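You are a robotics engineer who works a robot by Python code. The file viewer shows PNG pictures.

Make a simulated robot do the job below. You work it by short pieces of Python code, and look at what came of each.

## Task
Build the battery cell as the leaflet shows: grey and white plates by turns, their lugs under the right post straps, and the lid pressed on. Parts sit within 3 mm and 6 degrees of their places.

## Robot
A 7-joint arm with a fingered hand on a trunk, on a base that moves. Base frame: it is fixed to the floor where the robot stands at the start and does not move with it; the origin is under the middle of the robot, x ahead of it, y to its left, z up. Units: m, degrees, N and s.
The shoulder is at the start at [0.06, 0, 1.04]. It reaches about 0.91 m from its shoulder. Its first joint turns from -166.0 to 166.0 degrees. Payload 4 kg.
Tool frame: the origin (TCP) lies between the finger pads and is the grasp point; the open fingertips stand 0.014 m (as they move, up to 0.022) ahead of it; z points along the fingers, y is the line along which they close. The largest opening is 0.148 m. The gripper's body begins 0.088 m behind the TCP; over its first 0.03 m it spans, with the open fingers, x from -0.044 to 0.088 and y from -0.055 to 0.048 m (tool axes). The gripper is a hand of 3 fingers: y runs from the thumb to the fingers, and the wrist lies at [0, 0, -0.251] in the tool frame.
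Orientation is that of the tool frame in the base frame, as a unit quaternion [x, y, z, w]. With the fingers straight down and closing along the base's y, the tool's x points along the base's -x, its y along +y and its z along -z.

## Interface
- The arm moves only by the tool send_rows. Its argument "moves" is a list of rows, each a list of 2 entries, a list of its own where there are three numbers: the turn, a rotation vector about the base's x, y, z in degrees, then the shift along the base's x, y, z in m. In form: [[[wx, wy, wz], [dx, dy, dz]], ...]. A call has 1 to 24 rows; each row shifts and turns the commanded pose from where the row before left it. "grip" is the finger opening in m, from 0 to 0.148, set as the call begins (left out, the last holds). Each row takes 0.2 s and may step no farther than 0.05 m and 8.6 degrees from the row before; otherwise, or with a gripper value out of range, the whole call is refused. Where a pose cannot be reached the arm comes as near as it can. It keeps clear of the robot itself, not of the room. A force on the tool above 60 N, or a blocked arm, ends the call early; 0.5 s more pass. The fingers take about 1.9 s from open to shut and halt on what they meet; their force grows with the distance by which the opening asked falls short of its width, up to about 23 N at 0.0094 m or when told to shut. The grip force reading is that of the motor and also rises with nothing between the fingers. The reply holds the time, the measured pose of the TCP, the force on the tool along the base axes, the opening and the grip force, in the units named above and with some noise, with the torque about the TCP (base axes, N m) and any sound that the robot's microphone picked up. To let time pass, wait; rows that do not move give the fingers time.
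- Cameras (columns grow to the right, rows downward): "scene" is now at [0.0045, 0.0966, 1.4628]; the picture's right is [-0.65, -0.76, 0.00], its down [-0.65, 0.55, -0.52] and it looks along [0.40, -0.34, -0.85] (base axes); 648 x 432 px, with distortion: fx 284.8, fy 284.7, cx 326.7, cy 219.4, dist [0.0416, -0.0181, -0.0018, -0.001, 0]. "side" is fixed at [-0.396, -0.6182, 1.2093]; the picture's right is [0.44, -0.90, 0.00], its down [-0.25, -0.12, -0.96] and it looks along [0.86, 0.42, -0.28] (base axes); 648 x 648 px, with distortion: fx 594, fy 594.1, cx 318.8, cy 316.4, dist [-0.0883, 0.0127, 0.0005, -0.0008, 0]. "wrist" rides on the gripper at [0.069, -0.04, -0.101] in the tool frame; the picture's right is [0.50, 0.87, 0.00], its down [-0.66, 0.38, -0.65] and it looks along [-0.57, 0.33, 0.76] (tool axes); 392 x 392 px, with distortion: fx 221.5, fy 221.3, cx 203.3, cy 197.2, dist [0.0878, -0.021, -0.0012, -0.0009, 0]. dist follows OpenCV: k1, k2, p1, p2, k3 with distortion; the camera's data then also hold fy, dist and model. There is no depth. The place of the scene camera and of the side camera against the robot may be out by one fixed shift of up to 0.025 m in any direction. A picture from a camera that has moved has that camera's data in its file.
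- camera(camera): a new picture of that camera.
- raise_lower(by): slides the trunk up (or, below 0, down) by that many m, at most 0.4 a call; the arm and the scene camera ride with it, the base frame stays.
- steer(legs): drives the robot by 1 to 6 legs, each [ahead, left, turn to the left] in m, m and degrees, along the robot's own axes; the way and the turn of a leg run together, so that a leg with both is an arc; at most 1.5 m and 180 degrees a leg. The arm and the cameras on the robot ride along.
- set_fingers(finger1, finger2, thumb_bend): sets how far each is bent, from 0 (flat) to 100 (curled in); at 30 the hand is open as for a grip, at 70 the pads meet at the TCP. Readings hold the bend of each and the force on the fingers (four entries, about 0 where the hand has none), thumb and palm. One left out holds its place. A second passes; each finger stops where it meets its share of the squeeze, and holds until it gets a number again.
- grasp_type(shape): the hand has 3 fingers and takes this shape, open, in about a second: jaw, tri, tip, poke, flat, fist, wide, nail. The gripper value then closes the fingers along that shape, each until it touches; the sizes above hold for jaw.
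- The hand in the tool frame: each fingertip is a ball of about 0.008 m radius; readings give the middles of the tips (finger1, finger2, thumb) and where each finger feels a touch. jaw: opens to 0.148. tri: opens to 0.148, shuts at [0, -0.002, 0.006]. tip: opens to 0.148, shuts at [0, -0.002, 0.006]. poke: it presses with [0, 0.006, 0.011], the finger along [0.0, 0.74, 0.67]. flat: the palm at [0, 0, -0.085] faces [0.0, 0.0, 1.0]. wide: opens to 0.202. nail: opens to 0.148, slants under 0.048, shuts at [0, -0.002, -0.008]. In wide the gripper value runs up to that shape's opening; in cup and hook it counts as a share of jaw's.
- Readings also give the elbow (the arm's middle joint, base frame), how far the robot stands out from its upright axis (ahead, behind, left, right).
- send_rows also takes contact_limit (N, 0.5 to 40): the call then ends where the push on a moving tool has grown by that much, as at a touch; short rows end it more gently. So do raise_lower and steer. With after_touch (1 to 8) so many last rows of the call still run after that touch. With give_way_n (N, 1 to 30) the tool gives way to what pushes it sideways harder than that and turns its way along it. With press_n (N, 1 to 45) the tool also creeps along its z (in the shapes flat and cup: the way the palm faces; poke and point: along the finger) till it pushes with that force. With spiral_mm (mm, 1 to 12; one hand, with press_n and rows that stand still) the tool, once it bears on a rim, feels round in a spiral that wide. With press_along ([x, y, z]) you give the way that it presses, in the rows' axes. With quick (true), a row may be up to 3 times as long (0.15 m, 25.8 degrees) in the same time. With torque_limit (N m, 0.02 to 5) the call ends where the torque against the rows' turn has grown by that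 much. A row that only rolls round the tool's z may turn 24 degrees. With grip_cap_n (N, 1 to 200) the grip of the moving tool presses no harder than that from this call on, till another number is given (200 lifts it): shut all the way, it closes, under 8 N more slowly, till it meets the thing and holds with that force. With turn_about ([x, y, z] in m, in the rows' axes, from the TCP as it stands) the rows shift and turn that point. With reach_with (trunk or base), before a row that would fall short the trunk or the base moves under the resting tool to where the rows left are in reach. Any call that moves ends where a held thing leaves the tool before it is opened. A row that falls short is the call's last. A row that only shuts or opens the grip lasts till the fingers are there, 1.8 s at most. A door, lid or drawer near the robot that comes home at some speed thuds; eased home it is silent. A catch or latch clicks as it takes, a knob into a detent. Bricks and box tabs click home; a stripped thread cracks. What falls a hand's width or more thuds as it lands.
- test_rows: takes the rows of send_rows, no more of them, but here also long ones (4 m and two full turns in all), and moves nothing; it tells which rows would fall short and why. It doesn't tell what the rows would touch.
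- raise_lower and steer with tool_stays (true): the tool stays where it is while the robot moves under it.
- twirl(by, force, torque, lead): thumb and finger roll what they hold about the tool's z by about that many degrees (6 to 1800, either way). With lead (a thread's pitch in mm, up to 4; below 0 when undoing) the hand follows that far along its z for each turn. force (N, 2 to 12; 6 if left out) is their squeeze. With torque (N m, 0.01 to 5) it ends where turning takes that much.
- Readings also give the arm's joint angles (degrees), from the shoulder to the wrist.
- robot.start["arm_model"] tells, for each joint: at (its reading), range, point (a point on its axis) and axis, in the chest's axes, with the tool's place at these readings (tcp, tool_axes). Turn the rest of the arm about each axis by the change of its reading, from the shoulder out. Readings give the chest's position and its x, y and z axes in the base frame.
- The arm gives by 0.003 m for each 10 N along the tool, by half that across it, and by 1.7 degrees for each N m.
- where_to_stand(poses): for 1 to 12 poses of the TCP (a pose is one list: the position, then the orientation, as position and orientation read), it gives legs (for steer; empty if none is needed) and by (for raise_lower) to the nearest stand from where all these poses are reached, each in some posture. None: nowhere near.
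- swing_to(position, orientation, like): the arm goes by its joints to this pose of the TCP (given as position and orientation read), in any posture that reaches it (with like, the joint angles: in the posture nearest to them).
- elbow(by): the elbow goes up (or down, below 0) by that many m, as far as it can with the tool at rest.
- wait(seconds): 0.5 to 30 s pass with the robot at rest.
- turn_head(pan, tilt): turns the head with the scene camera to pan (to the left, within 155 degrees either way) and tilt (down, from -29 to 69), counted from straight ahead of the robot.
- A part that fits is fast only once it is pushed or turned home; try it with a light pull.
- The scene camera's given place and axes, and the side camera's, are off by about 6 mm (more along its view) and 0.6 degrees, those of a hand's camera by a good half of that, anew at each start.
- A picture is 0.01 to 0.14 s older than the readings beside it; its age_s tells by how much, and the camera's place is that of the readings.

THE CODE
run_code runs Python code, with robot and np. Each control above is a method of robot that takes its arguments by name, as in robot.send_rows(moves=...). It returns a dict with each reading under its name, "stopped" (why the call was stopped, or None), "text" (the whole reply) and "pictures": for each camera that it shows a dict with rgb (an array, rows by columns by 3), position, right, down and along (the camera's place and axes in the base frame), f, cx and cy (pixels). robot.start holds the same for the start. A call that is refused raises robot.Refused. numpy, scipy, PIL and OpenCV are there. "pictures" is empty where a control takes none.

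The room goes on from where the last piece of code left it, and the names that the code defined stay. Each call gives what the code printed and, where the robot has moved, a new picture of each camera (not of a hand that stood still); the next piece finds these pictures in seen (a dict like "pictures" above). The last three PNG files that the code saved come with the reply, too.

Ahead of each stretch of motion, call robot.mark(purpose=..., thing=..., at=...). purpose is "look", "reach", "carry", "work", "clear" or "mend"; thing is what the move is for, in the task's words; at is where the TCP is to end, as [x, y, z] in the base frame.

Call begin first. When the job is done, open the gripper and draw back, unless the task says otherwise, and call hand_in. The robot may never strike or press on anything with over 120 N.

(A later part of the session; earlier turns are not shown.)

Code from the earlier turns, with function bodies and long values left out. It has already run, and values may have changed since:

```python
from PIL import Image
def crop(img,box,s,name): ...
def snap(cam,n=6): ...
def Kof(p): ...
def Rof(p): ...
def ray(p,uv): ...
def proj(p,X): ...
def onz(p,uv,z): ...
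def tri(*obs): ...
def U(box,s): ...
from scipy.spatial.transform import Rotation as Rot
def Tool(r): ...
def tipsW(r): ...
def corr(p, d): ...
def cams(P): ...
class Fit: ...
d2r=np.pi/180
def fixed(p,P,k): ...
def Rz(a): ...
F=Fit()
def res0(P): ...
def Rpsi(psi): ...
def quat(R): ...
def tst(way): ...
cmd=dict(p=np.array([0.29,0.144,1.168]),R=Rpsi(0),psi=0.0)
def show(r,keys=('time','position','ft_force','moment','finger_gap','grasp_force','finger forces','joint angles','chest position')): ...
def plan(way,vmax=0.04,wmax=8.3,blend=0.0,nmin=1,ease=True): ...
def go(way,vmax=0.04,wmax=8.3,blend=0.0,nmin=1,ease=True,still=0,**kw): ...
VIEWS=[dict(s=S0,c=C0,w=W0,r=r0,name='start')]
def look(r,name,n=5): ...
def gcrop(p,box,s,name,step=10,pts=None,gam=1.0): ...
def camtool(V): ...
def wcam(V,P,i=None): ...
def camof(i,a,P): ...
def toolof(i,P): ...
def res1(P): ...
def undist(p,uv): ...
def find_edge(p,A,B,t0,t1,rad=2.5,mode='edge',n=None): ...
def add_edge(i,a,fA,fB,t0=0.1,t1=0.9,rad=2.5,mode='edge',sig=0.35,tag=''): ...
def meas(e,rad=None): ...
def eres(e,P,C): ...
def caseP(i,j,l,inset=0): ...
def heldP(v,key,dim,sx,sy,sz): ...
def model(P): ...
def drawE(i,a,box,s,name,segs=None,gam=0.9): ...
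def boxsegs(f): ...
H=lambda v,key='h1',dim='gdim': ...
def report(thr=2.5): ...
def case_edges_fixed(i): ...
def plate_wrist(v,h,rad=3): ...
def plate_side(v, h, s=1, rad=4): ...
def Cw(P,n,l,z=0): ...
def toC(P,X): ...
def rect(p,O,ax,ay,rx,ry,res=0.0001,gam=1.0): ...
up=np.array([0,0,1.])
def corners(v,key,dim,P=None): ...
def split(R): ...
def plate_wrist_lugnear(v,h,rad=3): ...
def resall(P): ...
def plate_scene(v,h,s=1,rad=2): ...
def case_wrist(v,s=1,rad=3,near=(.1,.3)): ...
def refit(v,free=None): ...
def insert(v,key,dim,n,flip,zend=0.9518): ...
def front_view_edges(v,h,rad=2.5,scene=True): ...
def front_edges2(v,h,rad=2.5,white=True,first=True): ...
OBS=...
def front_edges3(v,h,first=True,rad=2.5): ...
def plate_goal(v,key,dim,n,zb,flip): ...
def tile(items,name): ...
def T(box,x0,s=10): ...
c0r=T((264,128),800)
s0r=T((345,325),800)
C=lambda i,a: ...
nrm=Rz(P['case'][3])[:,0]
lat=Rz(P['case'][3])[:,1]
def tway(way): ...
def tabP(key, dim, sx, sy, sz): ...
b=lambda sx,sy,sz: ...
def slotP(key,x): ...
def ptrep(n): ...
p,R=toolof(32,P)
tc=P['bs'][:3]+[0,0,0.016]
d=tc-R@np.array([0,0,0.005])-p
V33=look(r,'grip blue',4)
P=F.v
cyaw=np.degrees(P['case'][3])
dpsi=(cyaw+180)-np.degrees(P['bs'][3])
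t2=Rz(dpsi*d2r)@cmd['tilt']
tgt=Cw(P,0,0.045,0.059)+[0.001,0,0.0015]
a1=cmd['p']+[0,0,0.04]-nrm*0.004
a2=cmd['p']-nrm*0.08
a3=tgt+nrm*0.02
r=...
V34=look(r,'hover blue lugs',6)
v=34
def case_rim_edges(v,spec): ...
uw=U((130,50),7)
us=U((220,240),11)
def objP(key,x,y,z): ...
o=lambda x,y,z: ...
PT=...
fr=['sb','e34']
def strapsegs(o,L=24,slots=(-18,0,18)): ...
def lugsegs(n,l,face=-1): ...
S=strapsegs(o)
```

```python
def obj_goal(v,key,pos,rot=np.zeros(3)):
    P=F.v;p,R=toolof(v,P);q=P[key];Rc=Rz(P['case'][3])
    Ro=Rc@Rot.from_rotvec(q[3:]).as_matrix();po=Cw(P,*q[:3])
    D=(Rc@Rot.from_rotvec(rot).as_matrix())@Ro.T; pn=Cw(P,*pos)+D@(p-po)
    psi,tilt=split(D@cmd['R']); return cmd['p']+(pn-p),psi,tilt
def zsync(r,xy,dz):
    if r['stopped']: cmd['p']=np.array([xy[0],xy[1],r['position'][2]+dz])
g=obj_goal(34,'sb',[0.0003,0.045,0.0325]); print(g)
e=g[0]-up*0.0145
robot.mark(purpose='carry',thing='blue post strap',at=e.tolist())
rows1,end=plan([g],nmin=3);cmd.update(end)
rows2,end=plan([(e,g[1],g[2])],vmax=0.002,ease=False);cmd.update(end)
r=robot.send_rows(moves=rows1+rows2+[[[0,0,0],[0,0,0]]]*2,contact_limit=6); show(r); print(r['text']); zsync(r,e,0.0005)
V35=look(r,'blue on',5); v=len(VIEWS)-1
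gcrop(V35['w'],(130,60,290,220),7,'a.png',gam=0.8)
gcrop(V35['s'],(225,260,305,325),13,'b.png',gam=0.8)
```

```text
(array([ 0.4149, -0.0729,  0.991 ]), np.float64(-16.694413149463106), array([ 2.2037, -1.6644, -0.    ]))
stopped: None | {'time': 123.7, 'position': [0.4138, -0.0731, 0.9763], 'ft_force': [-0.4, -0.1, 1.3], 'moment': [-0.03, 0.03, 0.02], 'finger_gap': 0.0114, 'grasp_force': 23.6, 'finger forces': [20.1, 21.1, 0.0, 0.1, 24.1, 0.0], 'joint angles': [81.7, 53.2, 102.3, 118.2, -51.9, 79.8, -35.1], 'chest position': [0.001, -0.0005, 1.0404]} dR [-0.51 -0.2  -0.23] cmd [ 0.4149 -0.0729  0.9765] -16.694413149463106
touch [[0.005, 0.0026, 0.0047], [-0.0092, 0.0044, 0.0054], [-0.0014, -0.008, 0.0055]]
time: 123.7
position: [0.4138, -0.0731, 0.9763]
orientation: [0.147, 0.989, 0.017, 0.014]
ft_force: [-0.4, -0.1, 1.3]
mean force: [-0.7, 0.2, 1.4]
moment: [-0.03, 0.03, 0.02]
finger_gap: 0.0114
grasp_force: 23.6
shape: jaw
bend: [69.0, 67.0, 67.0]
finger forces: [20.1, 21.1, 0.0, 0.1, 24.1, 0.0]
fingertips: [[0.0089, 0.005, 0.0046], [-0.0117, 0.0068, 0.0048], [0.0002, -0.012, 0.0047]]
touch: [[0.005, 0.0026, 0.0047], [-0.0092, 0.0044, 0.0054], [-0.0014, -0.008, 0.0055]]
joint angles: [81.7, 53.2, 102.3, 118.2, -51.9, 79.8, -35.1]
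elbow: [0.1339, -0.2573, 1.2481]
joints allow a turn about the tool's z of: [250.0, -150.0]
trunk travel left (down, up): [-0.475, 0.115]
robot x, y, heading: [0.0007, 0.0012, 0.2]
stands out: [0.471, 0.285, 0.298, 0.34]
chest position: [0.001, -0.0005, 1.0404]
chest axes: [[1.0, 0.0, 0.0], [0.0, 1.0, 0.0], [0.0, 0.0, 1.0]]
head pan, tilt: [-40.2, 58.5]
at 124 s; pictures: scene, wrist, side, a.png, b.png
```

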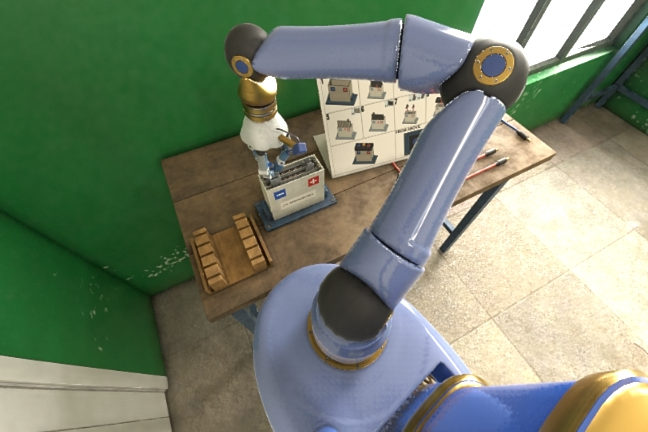

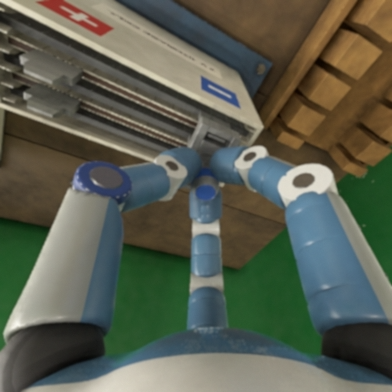

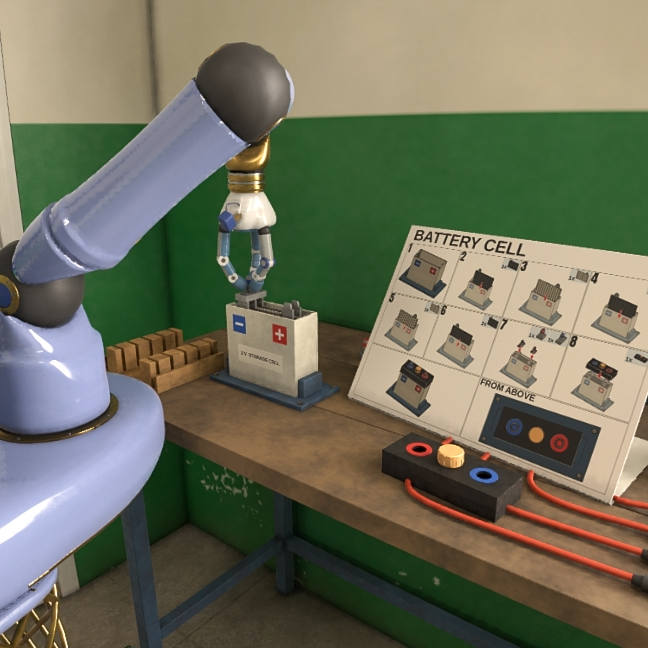

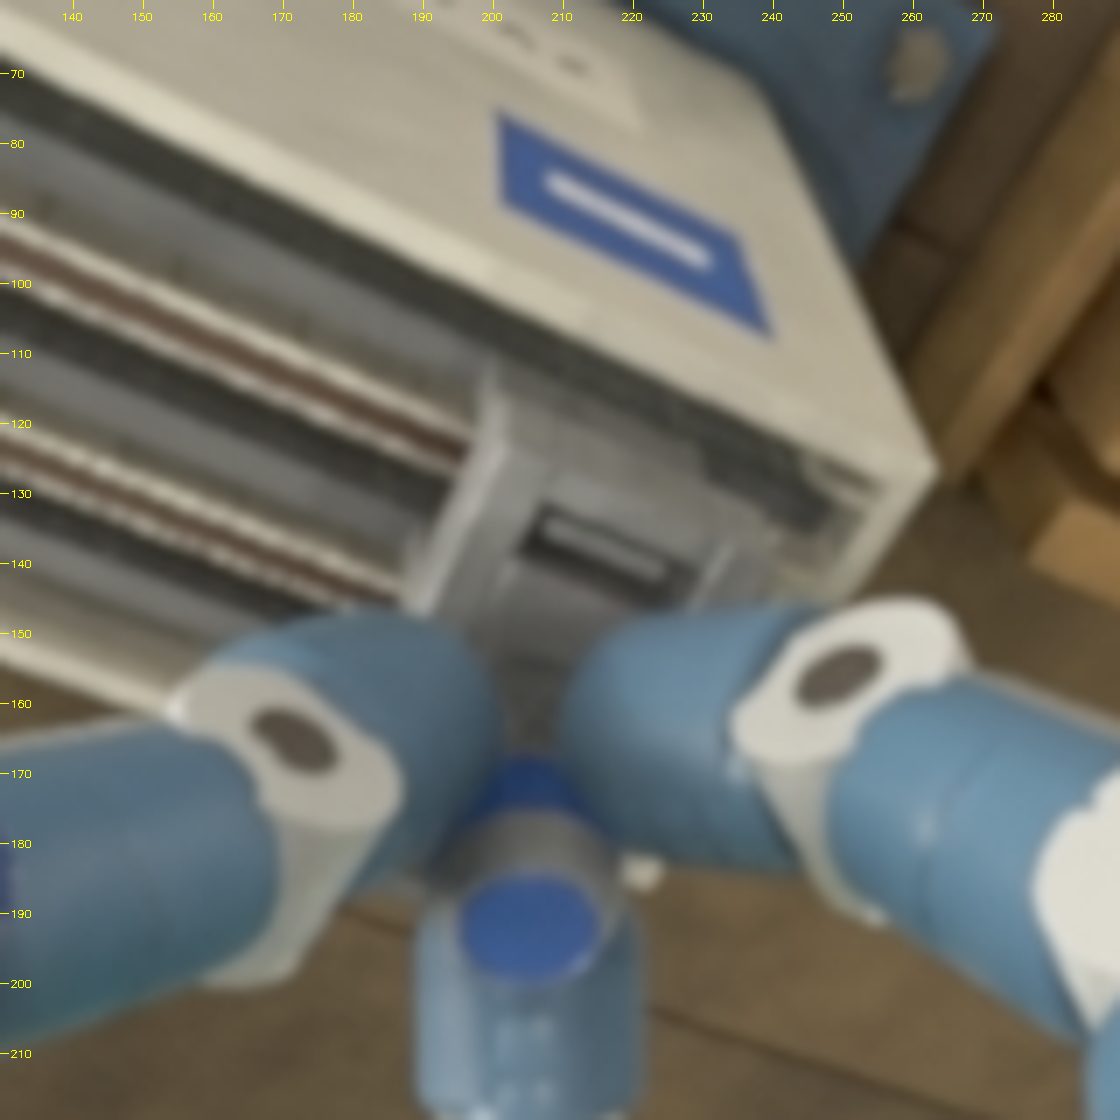

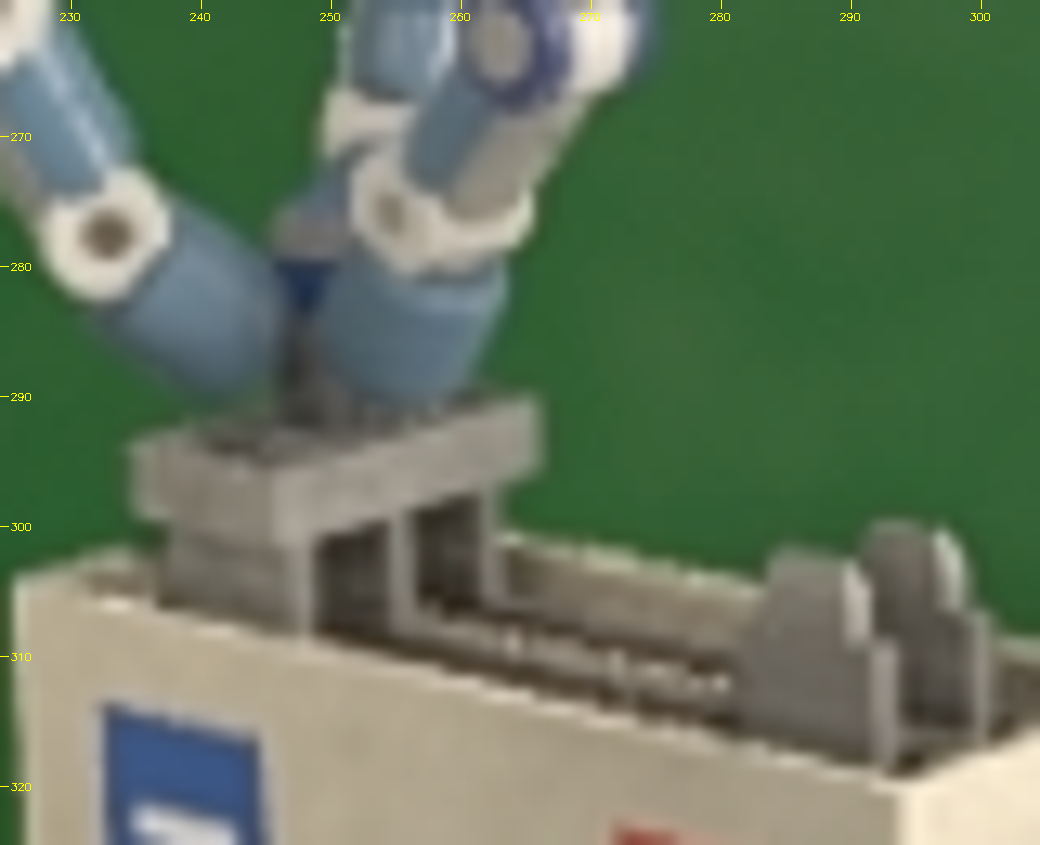

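```python
e2=cmd['p']-up*0.0022
robot.mark(purpose='work',thing='blue post strap',at=e2.tolist())
r=go([(e2,cmd['psi'],cmd['tilt'])],nmin=2,still=2); print(r.get('mean force'))
robot.mark(purpose='clear',thing='blue post strap',at=(e2+[0,0,.04]).tolist())
r=go([(cmd['p']+up*0.002,cmd['psi'],cmd['tilt'])],nmin=2,still=3,grip=0.034)
V36=look(r,'blue released',5); v=len(VIEWS)-1
gcrop(V36['w'],(130,60,290,220),7,'a.png',gam=0.8)
F.add('sb2',[0,0.045,0.0195,0,0,0],[.01,.01,.01,.06,.06,.1]); o2=lambda x,y,z:objP('sb2',x/1e3,y/1e3,z/1e3)
drawE(v,'s',(225,260,305,325),13,'b.png',strapsegs(o2))
```

```text
stopped: None | {'time': 124.6, 'position': [0.4148, -0.0731, 0.9758], 'ft_force': [-0.7, 1.1, 8.8], 'moment': [-0.04, 0.02, 0.03], 'finger_gap': 0.0119, 'grasp_force': 22.8, 'finger forces': [21.1, 22.4, 0.0, 0.0, 25.3, 0.0], 'joint angles': [81.6, 53.2, 102.2, 118.4, -52.0, 79.6, -35.1], 'chest position': [0.0006, -0.0004, 1.0405]} dR [-0.52 -0.31 -0.23] cmd [ 0.4149 -0.0729  0.9743] -16.694413149463106
touch [[0.0053, 0.0023, 0.0052], [-0.0089, 0.0048, 0.005], [-0.0009, -0.0081, 0.0053]]
[0.13, 0.21, 7.41]
stopped: None | {'time': 125.8, 'position': [0.4143, -0.0734, 0.9747], 'ft_force': [-0.5, 0.4, 0.7], 'moment': [-0.01, -0.05, 0.02], 'finger_gap': 0.0358, 'grasp_force': 0.1, 'finger forces': [0.0, 0.0, 0.0, 0.0, 0.1, 0.0], 'joint angles': [81.6, 53.2, 102.0, 118.3, -52.0, 79.5, -35.2], 'chest position': [0.001, -0.0005, 1.0404]} dR [-0.39 -0.22 -0.22] cmd [ 0.4149 -0.0729  0.9763] -16.694413149463106
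at 126 s; pictures: scene, wrist, side, a.png, b.png
```

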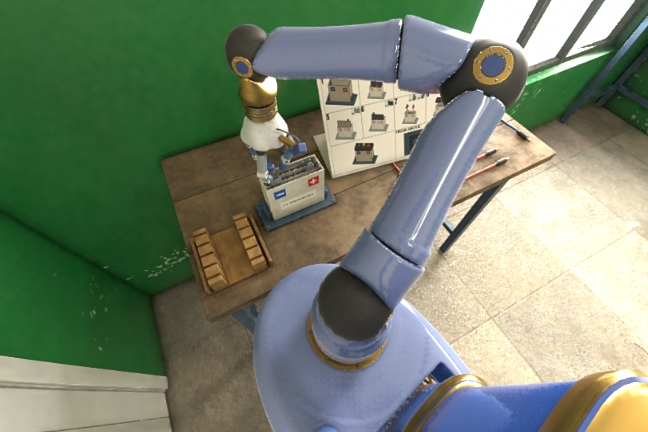

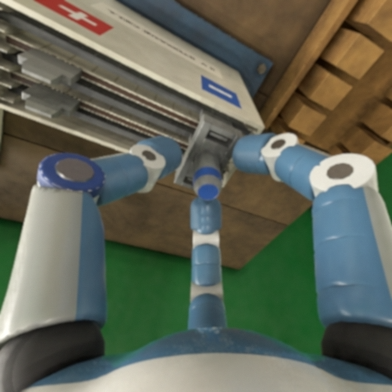

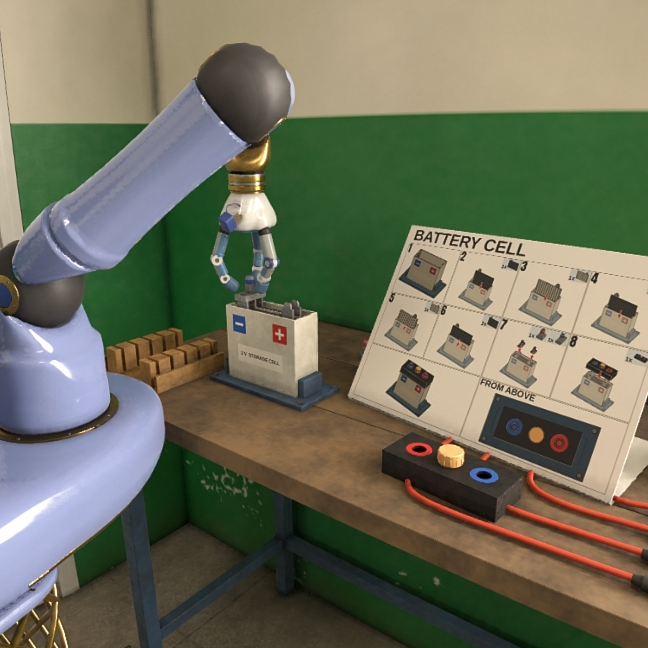

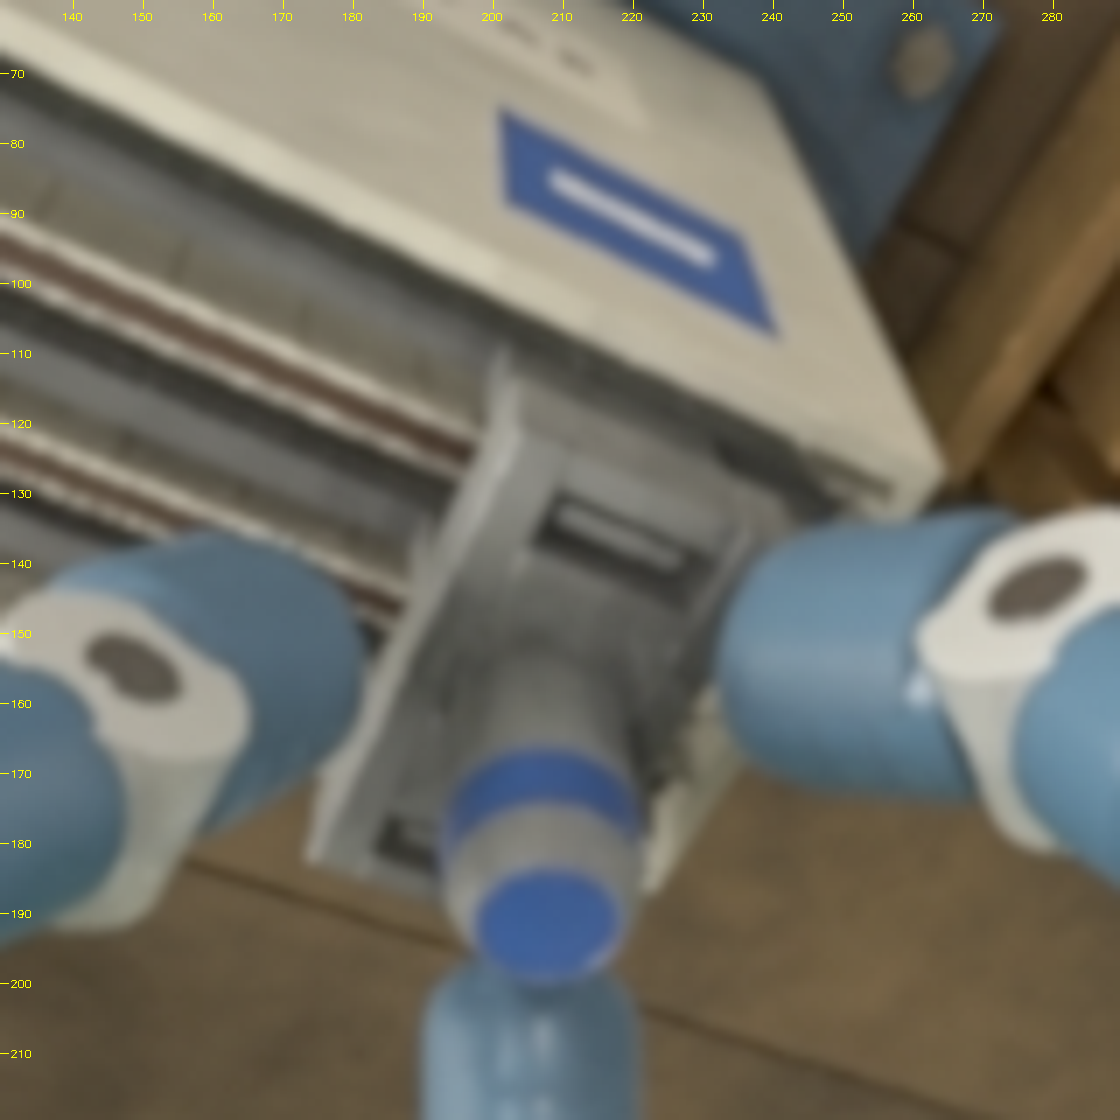

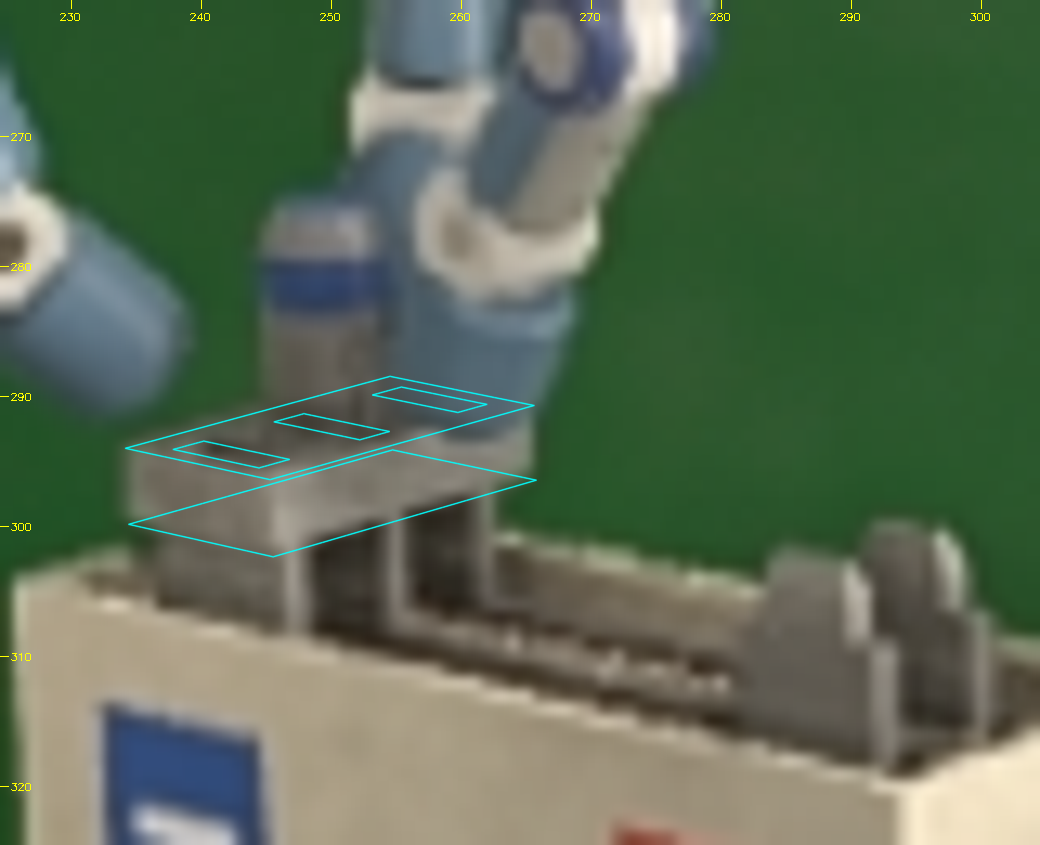

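```python
rp=np.array([0.5930,-0.2128,0.8395])
robot.mark(purpose='reach',thing='red post strap',at=[0.593,-0.2128,0.832])
hov=rp+[0.001,0,0.034]
r=go([(cmd['p']+[0,0,.045],cmd['psi'],cmd['tilt']*.7),(np.r_[hov[:2]+[-0.03,0.025],1.005],-45),(hov+[0,0,0.05],-50),(hov,-50)],vmax=0.028,blend=1.0,still=2)
print(r['elbow'])
V37=look(r,'hover red'); v=len(VIEWS)-1; print(v); F.add('e%d'%v,np.zeros(6),[.0008]*3+[.1*d2r]*3)
gcrop(V37['w'],(140,80,280,220),8,'a.png',gam=0.7,pts=proj(camof(v,'w',F.v),[rp]))
```

```text
stopped: None | {'time': 129.6, 'position': [0.5929, -0.2135, 0.8726], 'ft_force': [0.4, 0.3, 0.0], 'moment': [0.03, -0.03, -0.01], 'finger_gap': 0.0356, 'grasp_force': 0.0, 'finger forces': [0.1, 0.0, 0.0, 0.0, 0.0, 0.1], 'joint angles': [54.8, 67.8, 71.6, 70.9, -62.7, 81.4, -29.9], 'chest position': [-0.0002, -0.0003, 1.039]} dR [-0.06  0.15  0.2 ] cmd [ 0.594  -0.2128  0.8735] -50.0
[0.2685, -0.2387, 1.155]
37
at 130 s; pictures: scene, wrist, side, a.png
```

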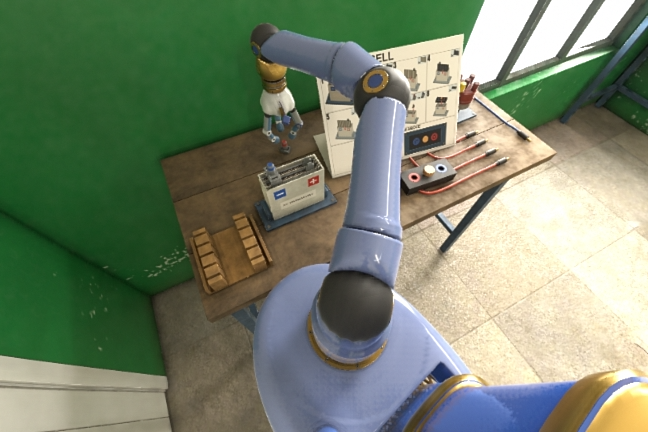

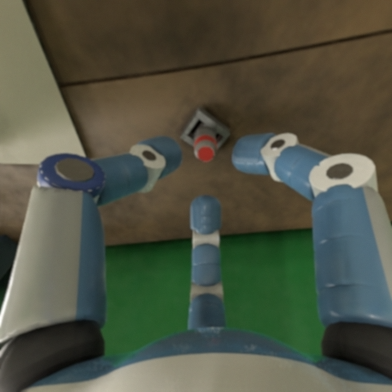

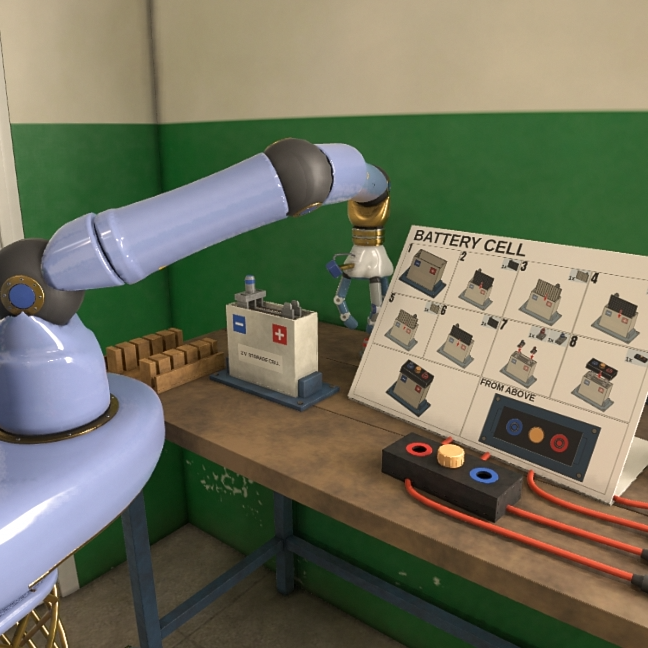

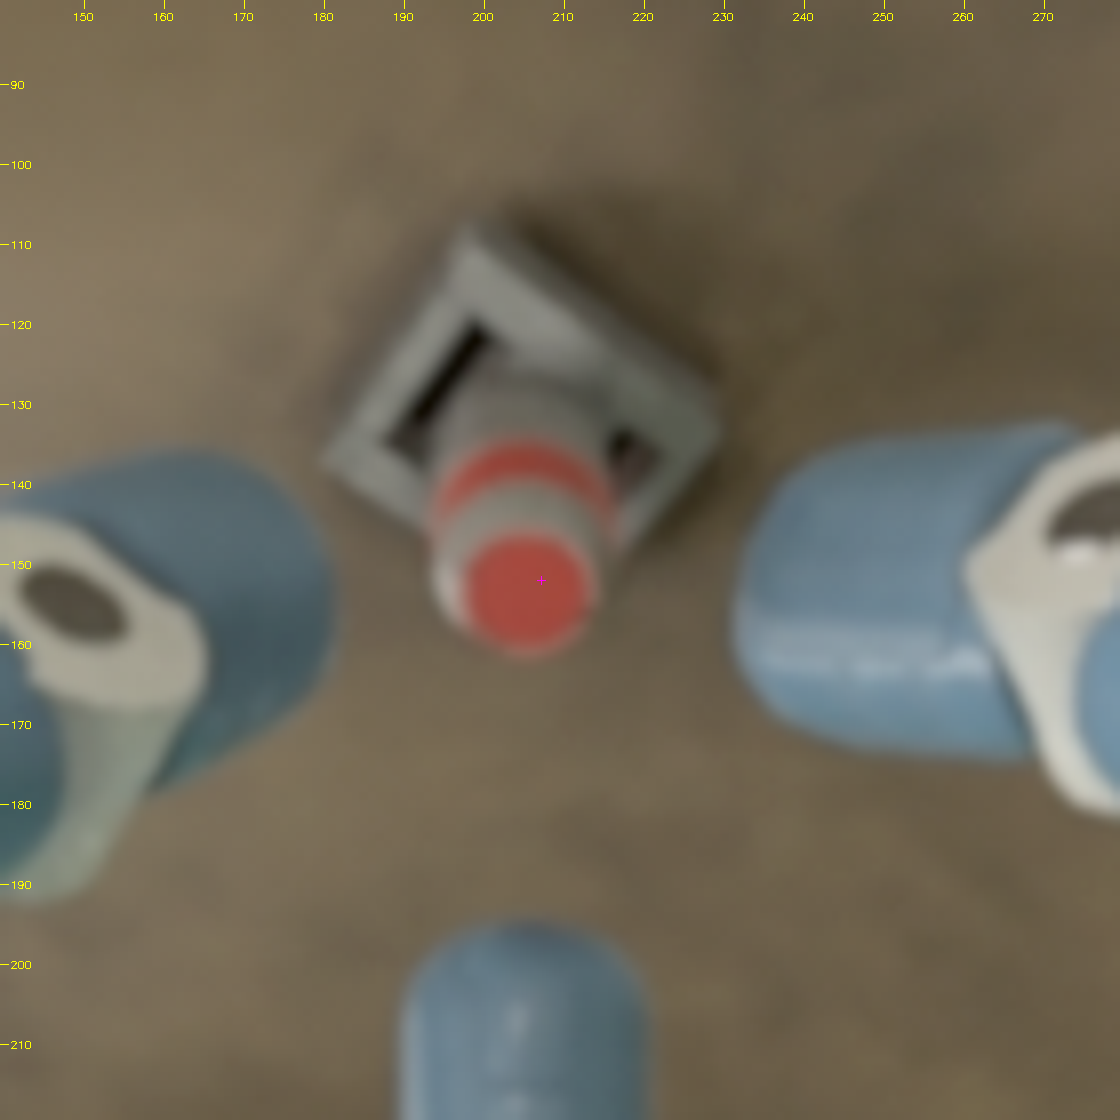

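```python
u=U((140,80),8)
F.add('rs',[0.593,-0.213,0.8108,35*d2r],[.01,.01,.0007,.3]); F.add('rdim',[0.030,0.026,0.010,0.0283],[.001,.0005,.0005,.0005])
b=lambda sx,sy,sz:tabP('rs','rdim',sx,sy,sz)
PT+=[(37,'w',b(-1,1,0),u(469,245),.8),(37,'w',b(1,1,0),u(722,432),.7),(37,'w',b(-1,-1,0),u(320,462),.6),(37,'w',b(0,0,-1),u(526,594),.4),(0,'c',b(0,0,-1),c0r(999,135),.5),(0,'s',b(0,0,-1),s0r(1014,141),.6)]
F.solve(resall,free=['rs','rdim','e37']); print(F.v['rs'],np.degrees(F.v['rs'][3]),F.v['rdim'],F.v['e37']);ptrep(6)
P=F.v;p,R=toolof(37,P)
tc=P['rs'][:3]+[0,0,0.016]
d=tc-R@np.array([0,0,0.005])-p; print(d); assert np.linalg.norm(d[:2])<0.005
tgt=cmd['p']+d
r=go([(tgt,cmd['psi'])],vmax=0.012,contact_limit=5)
assert not r['stopped']
r=robot.send_rows(moves=[[[0,0,0],[0,0,0]]]*2,grip=0.0); show(r); print(r['fingertips'],r['elbow'])
V38=look(r,'grip red',4); v=len(VIEWS)-1; F.add('e%d'%v,np.zeros(6),[.0008]*3+[.1*d2r]*3)
gcrop(V38['w'],(140,90,280,230),8,'a.png',gam=0.7,pts=proj(camof(v,'w',F.v),[b(i,j,0)(P) for i in(-1,1) for j in (-1,1)]+[b(0,0,-1)(P)]))
```

```text
[ 0.5935 -0.2137  0.8111  0.6011] 34.43864302168273 [0.0301 0.0257 0.01   0.0284] [-0.0002  0.0008 -0.0001  0.0003  0.      0.    ]
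37 w [ 0.3 -0.3]; 37 w [ 0.5 -0.2]; 37 w [0.1 0. ]; 37 w [-0.2  0. ]; 0 c [-0.1 -0. ]; 0 s [1.1 0.4]; 
[ 0.0009 -0.001  -0.0404]
stopped: None | {'time': 131.6, 'position': [0.5928, -0.2129, 0.8306], 'ft_force': [-0.9, -0.3, -0.8], 'moment': [-0.03, 0.01, 0.04], 'finger_gap': 0.0356, 'grasp_force': 0.0, 'finger forces': [0.0, 0.2, 0.0, 0.1, 0.1, 0.1], 'joint angles': [54.7, 71.2, 69.7, 72.2, -65.4, 77.8, -28.8], 'chest position': [-0.0002, -0.0003, 1.0393]} dR [-0.06  0.15  0.2 ] cmd [ 0.5949 -0.2138  0.8331] -50.0
stopped: None | {'time': 133.3, 'position': [0.5928, -0.213, 0.8304], 'ft_force': [0.4, -1.2, -0.1], 'moment': [0.01, -0.01, 0.0], 'finger_gap': 0.0115, 'grasp_force': 15.9, 'finger forces': [12.0, 13.4, 0.0, 0.0, 12.9, 0.1], 'joint angles': [54.7, 71.2, 69.7, 72.3, -65.4, 77.8, -28.8], 'chest position': [-0.0001, -0.0004, 1.0393]} dR [-0.06  0.15  0.2 ] cmd [ 0.5949 -0.2138  0.8331] -50.0
touch [[0.007, 0.0042, 0.0048], [-0.0069, 0.0051, 0.0062], [0.0002, -0.0065, 0.0049]]
[[0.0114, 0.0072, 0.0051], [-0.0125, 0.0066, 0.0057], [-0.0001, -0.0117, 0.0047]] [0.2732, -0.2457, 1.1364]
at 133 s; pictures: scene, wrist, side, a.png
```

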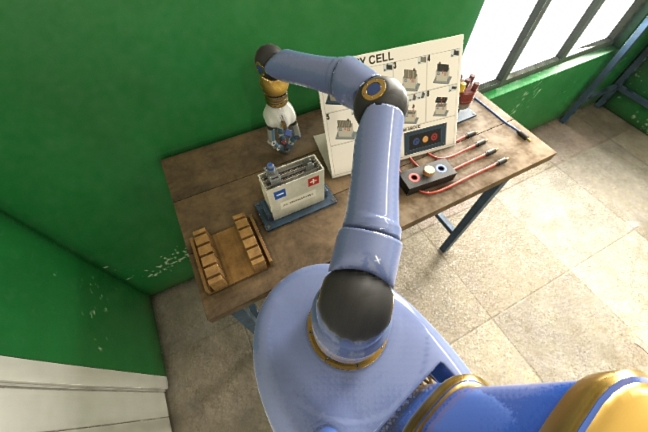

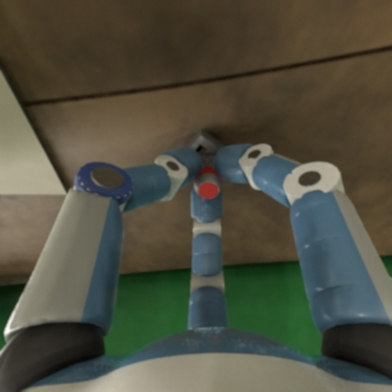

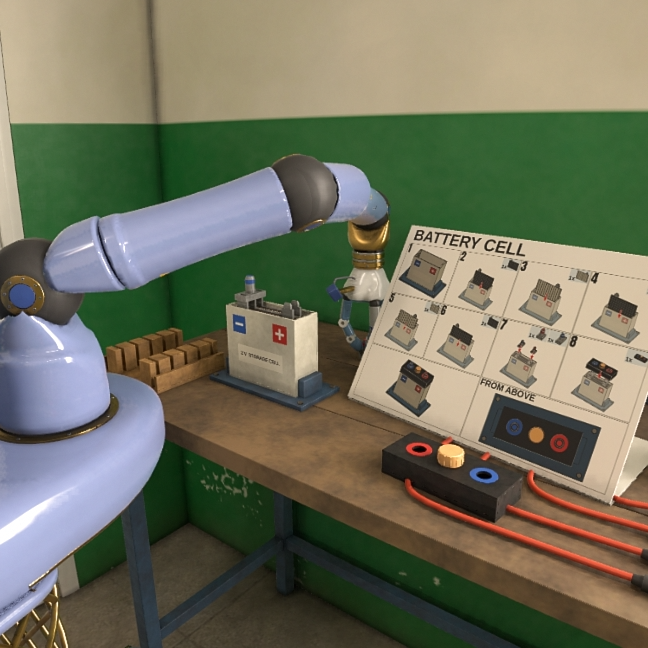

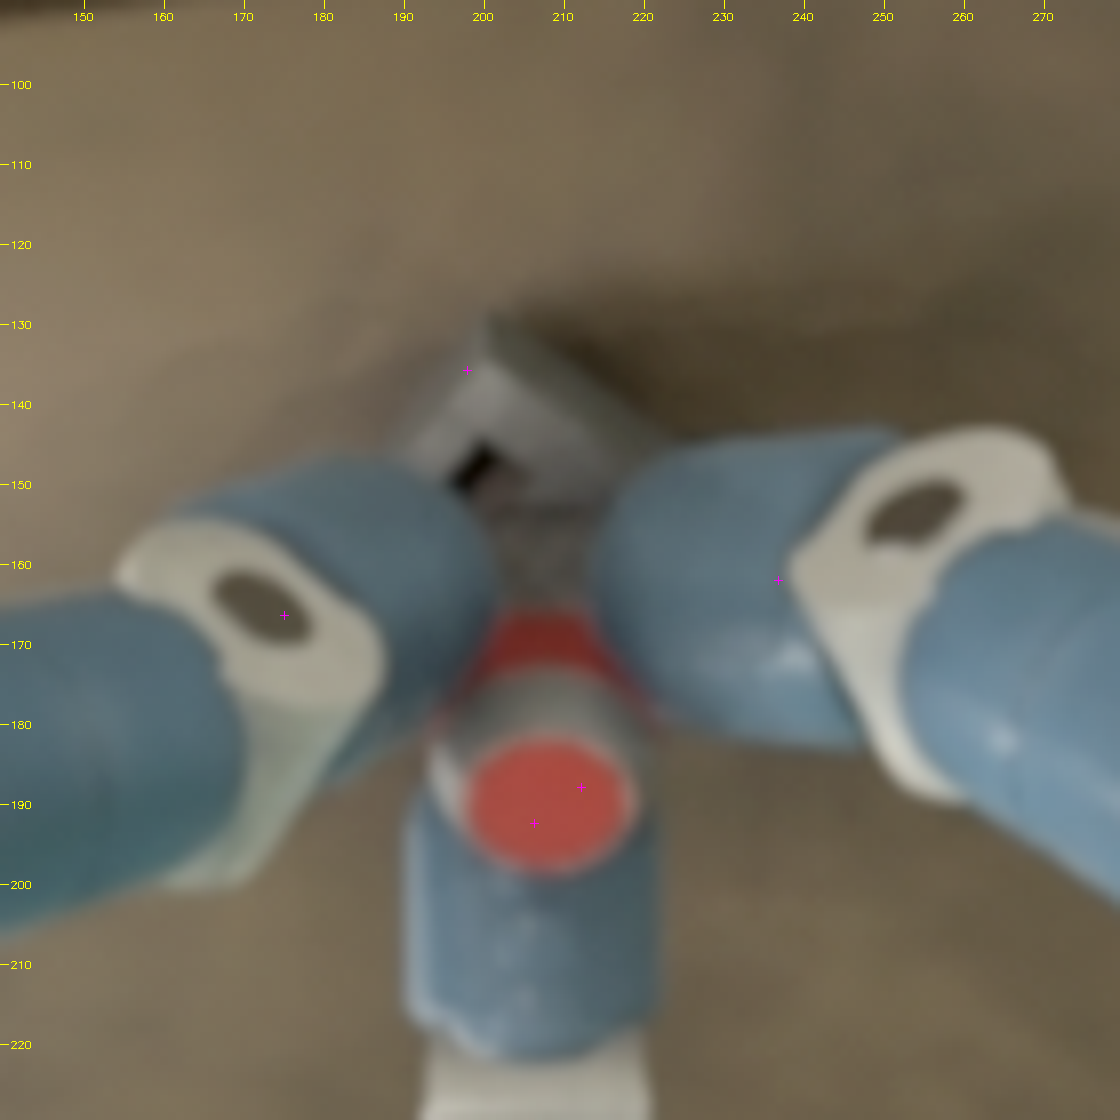

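```python
P=F.v; cyaw=np.degrees(P['case'][3])
dpsi=cyaw-np.degrees(P['rs'][3]); print(dpsi)
tgt=Cw(P,0,-0.045,0.058)+[0.001,0,0.0015]
robot.mark(purpose='carry',thing='red post strap',at=Cw(P,0,-0.045,0.04).tolist())
a1=cmd['p']+[0,0,0.05]
a2=cmd['p']+[-0.05,0.02,0]; a2[2]=1.005
a3=tgt+nrm*0.015; a3[2]=1.015
r=go([(a1,cmd['psi']),(a2,cmd['psi']+dpsi*.4),(a3,cmd['psi']+dpsi),(tgt,cmd['psi']+dpsi)],vmax=0.03,blend=1.0,still=2)
print(r.get('mean force'))
V39=look(r,'hover red lugs',6); v=len(VIEWS)-1; F.add('e%d'%v,np.zeros(6),[.0008]*3+[.1*d2r]*3)
gcrop(V39['w'],(130,60,290,220),7,'a.png',gam=0.8,pts=proj(camof(v,'w',F.v),[Cw(P,n,l,0.0195) for n in(-.009,.009) for l in(-.0395,-.0505)]))
gcrop(V39['s'],(250,255,330,330),13,'b.png',gam=0.8)
gcrop(V39['c'],(250,120,340,200),11,'c.png',gam=0.8)
```

```text
-46.44722832970743
stopped: None | {'time': 136.5, 'position': [0.3958, -0.1621, 0.9937], 'ft_force': [-0.2, 0.3, -2.0], 'moment': [0.0, 0.02, -0.01], 'finger_gap': 0.0125, 'grasp_force': 22.9, 'finger forces': [19.0, 20.4, 0.1, 0.0, 20.1, 0.0], 'joint angles': [94.7, 38.4, 93.7, 113.1, -40.1, 74.5, 19.5], 'chest position': [-0.0002, -0.0004, 1.0393]} dR [ 0.01  0.16 -0.2 ] cmd [ 0.3966 -0.1615  0.9958] -96.44722832970743
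touch [[0.0058, 0.0058, 0.0045], [-0.0083, 0.0048, 0.0052], [0.0006, -0.0074, 0.0048]]
[0.03, -0.23, -1.47]
at 137 s; pictures: scene, wrist, side, a.png, b.png, c.png
```

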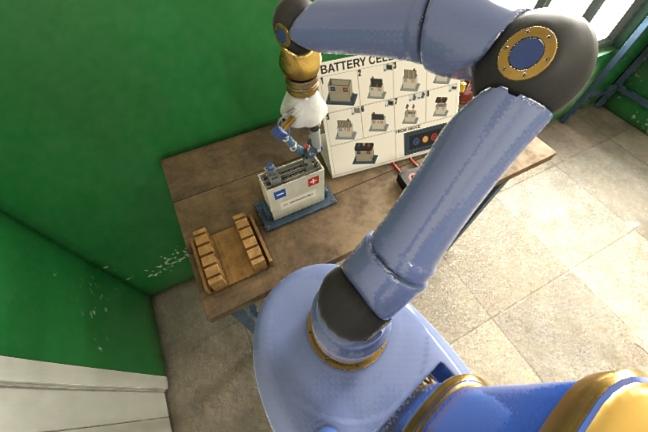

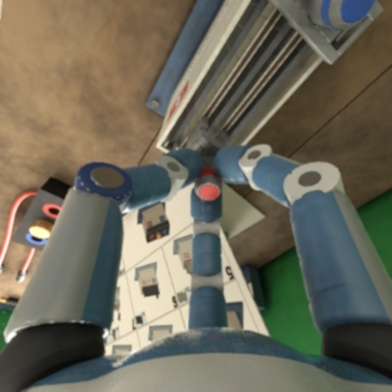

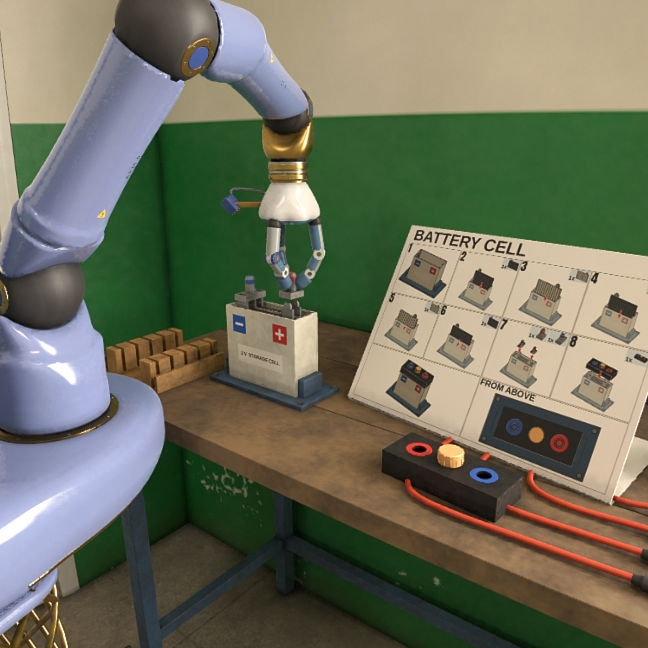

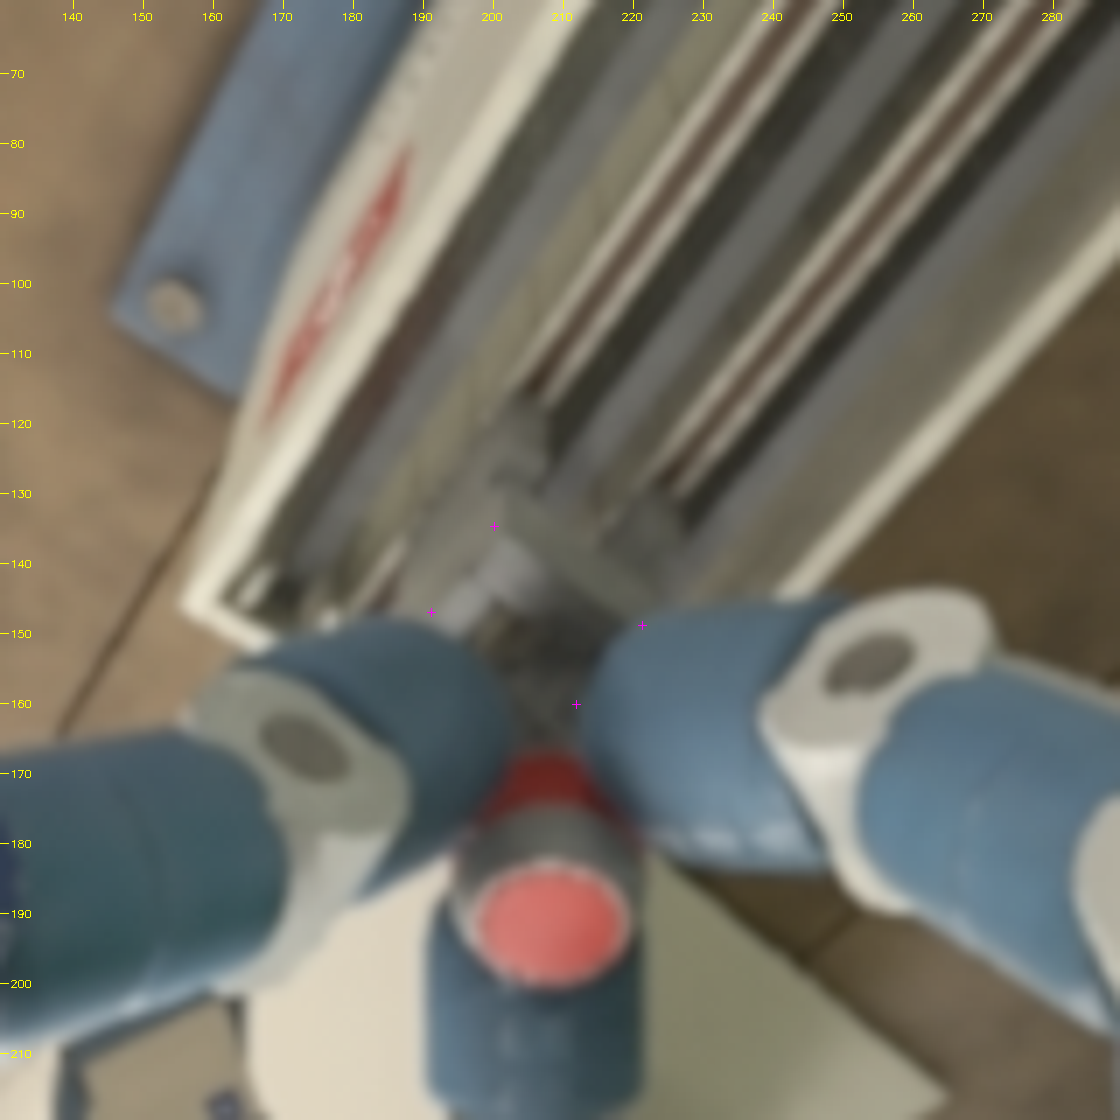

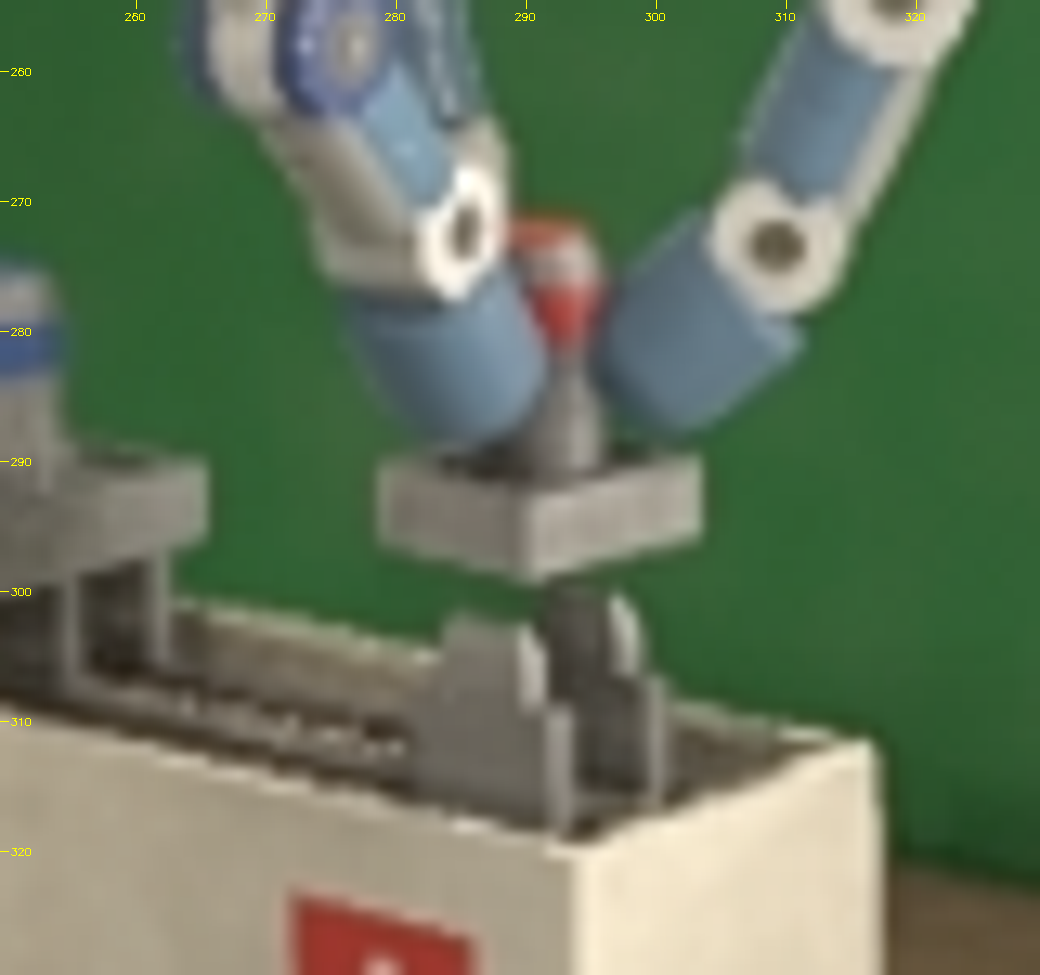

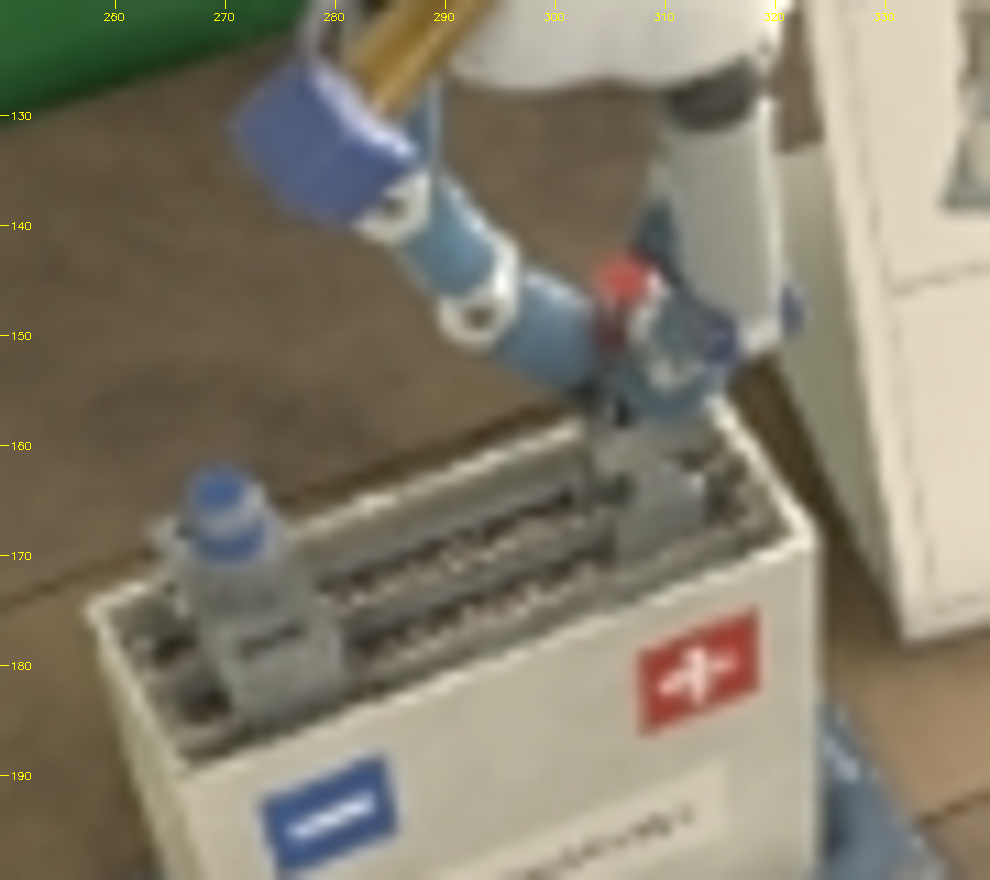

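```python
v=39
case_rim_edges(v,[(-1,1,0,-1,-1,0,1,.4,.92),(1,1,0,1,-1,0,0,.35,.7),(-1,-1,0,1,-1,0,0,.03,.18),(-1,1,1,-1,-1,1,0,.3,.9)])
uw=U((130,60),7); us=U((250,255),13); uc=U((250,120),11)
OBS.append((v,'w','screw FR',uw(175,306),.6))
F.add('sr',[0,-0.045,0.037,0,0,0],[.01,.01,.01,.04,.04,.08])
o=lambda x,y,z:objP('sr',x/1e3,y/1e3,z/1e3)
PT+=[(v,'s',o(-15,13,0),us(378,467),.35),(v,'s',o(-15,13,-10),us(378,543),.35),(v,'s',o(-15,-13,0),us(529,503),.35),(v,'s',o(-15,-13,-10),us(529,582),.3),(v,'s',o(15,-13,0),us(702,458),.35),(v,'s',o(15,-13,-10),us(702,534),.35),
 (v,'w',o(0,0,28.3),uw(552,926),.5),(v,'w',o(-15,13,0),uw(506,535),.8),(v,'w',o(-15,13,-10),uw(503,482),1),(v,'w',o(-11.7,7.7,0),uw(499,603),1),(v,'c',o(0,0,28.3),uc(621,277),.4),(v,'s',o(0,0,28.3),us(546,229),.5)]
print(F.solve(resall,['sr','e39']));ptrep(12);report();sc=[1e3,1e3,1e3,57.3,57.3,57.3];print(F.v['sr']*sc,F.sd['sr']*sc,F.v['e39'])
S=strapsegs(o,15,(-9,9)); L=sum([lugsegs(n,-45) for n in(-9,9)],[])
drawE(v,'w',(160,90,260,190),11,'a.png',S,gam=.8);drawE(v,'s',(265,265,325,325),16,'b.png',S+L)
Image.fromarray(rect(camof(v,'w',F.v),Cw(F.v,0,0,-0.007),-lat,-nrm,(-.03,.08),(-.032,.032),res=0.0001)).save('c.png')
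```

```text
136.7859017455331
39 s [-0.2 -0.2]; 39 s [-0.1  0.2]; 39 s [ 0.1 -0.2]; 39 s [0.2 0. ]; 39 s [ 0.2 -0.1]; 39 s [0.2 0.2]; 39 w [0.1 0.2]; 39 w [-0.  -0.6]; 39 w [ 0.4 -0.5]; 39 w [-0.2 -0.6]; 39 c [ 0.6 -0.1]; 39 s [-0.5  0.1]; 
edge 29 w rim in [ 0.4 -0.  -0.1 -0.  -0.3  0.1  0.1 -0.2 -0.2 -1.1 -0.8]
[  0.3029 -45.9504  37.2587   0.2315   0.5742  -3.3731] [0.3087 0.3776 0.2293 0.773  0.6131 1.069 ] [-0.0013  0.0006  0.0002 -0.0004  0.0001  0.0003]
at 137 s; pictures: a.png, b.png, c.png
```

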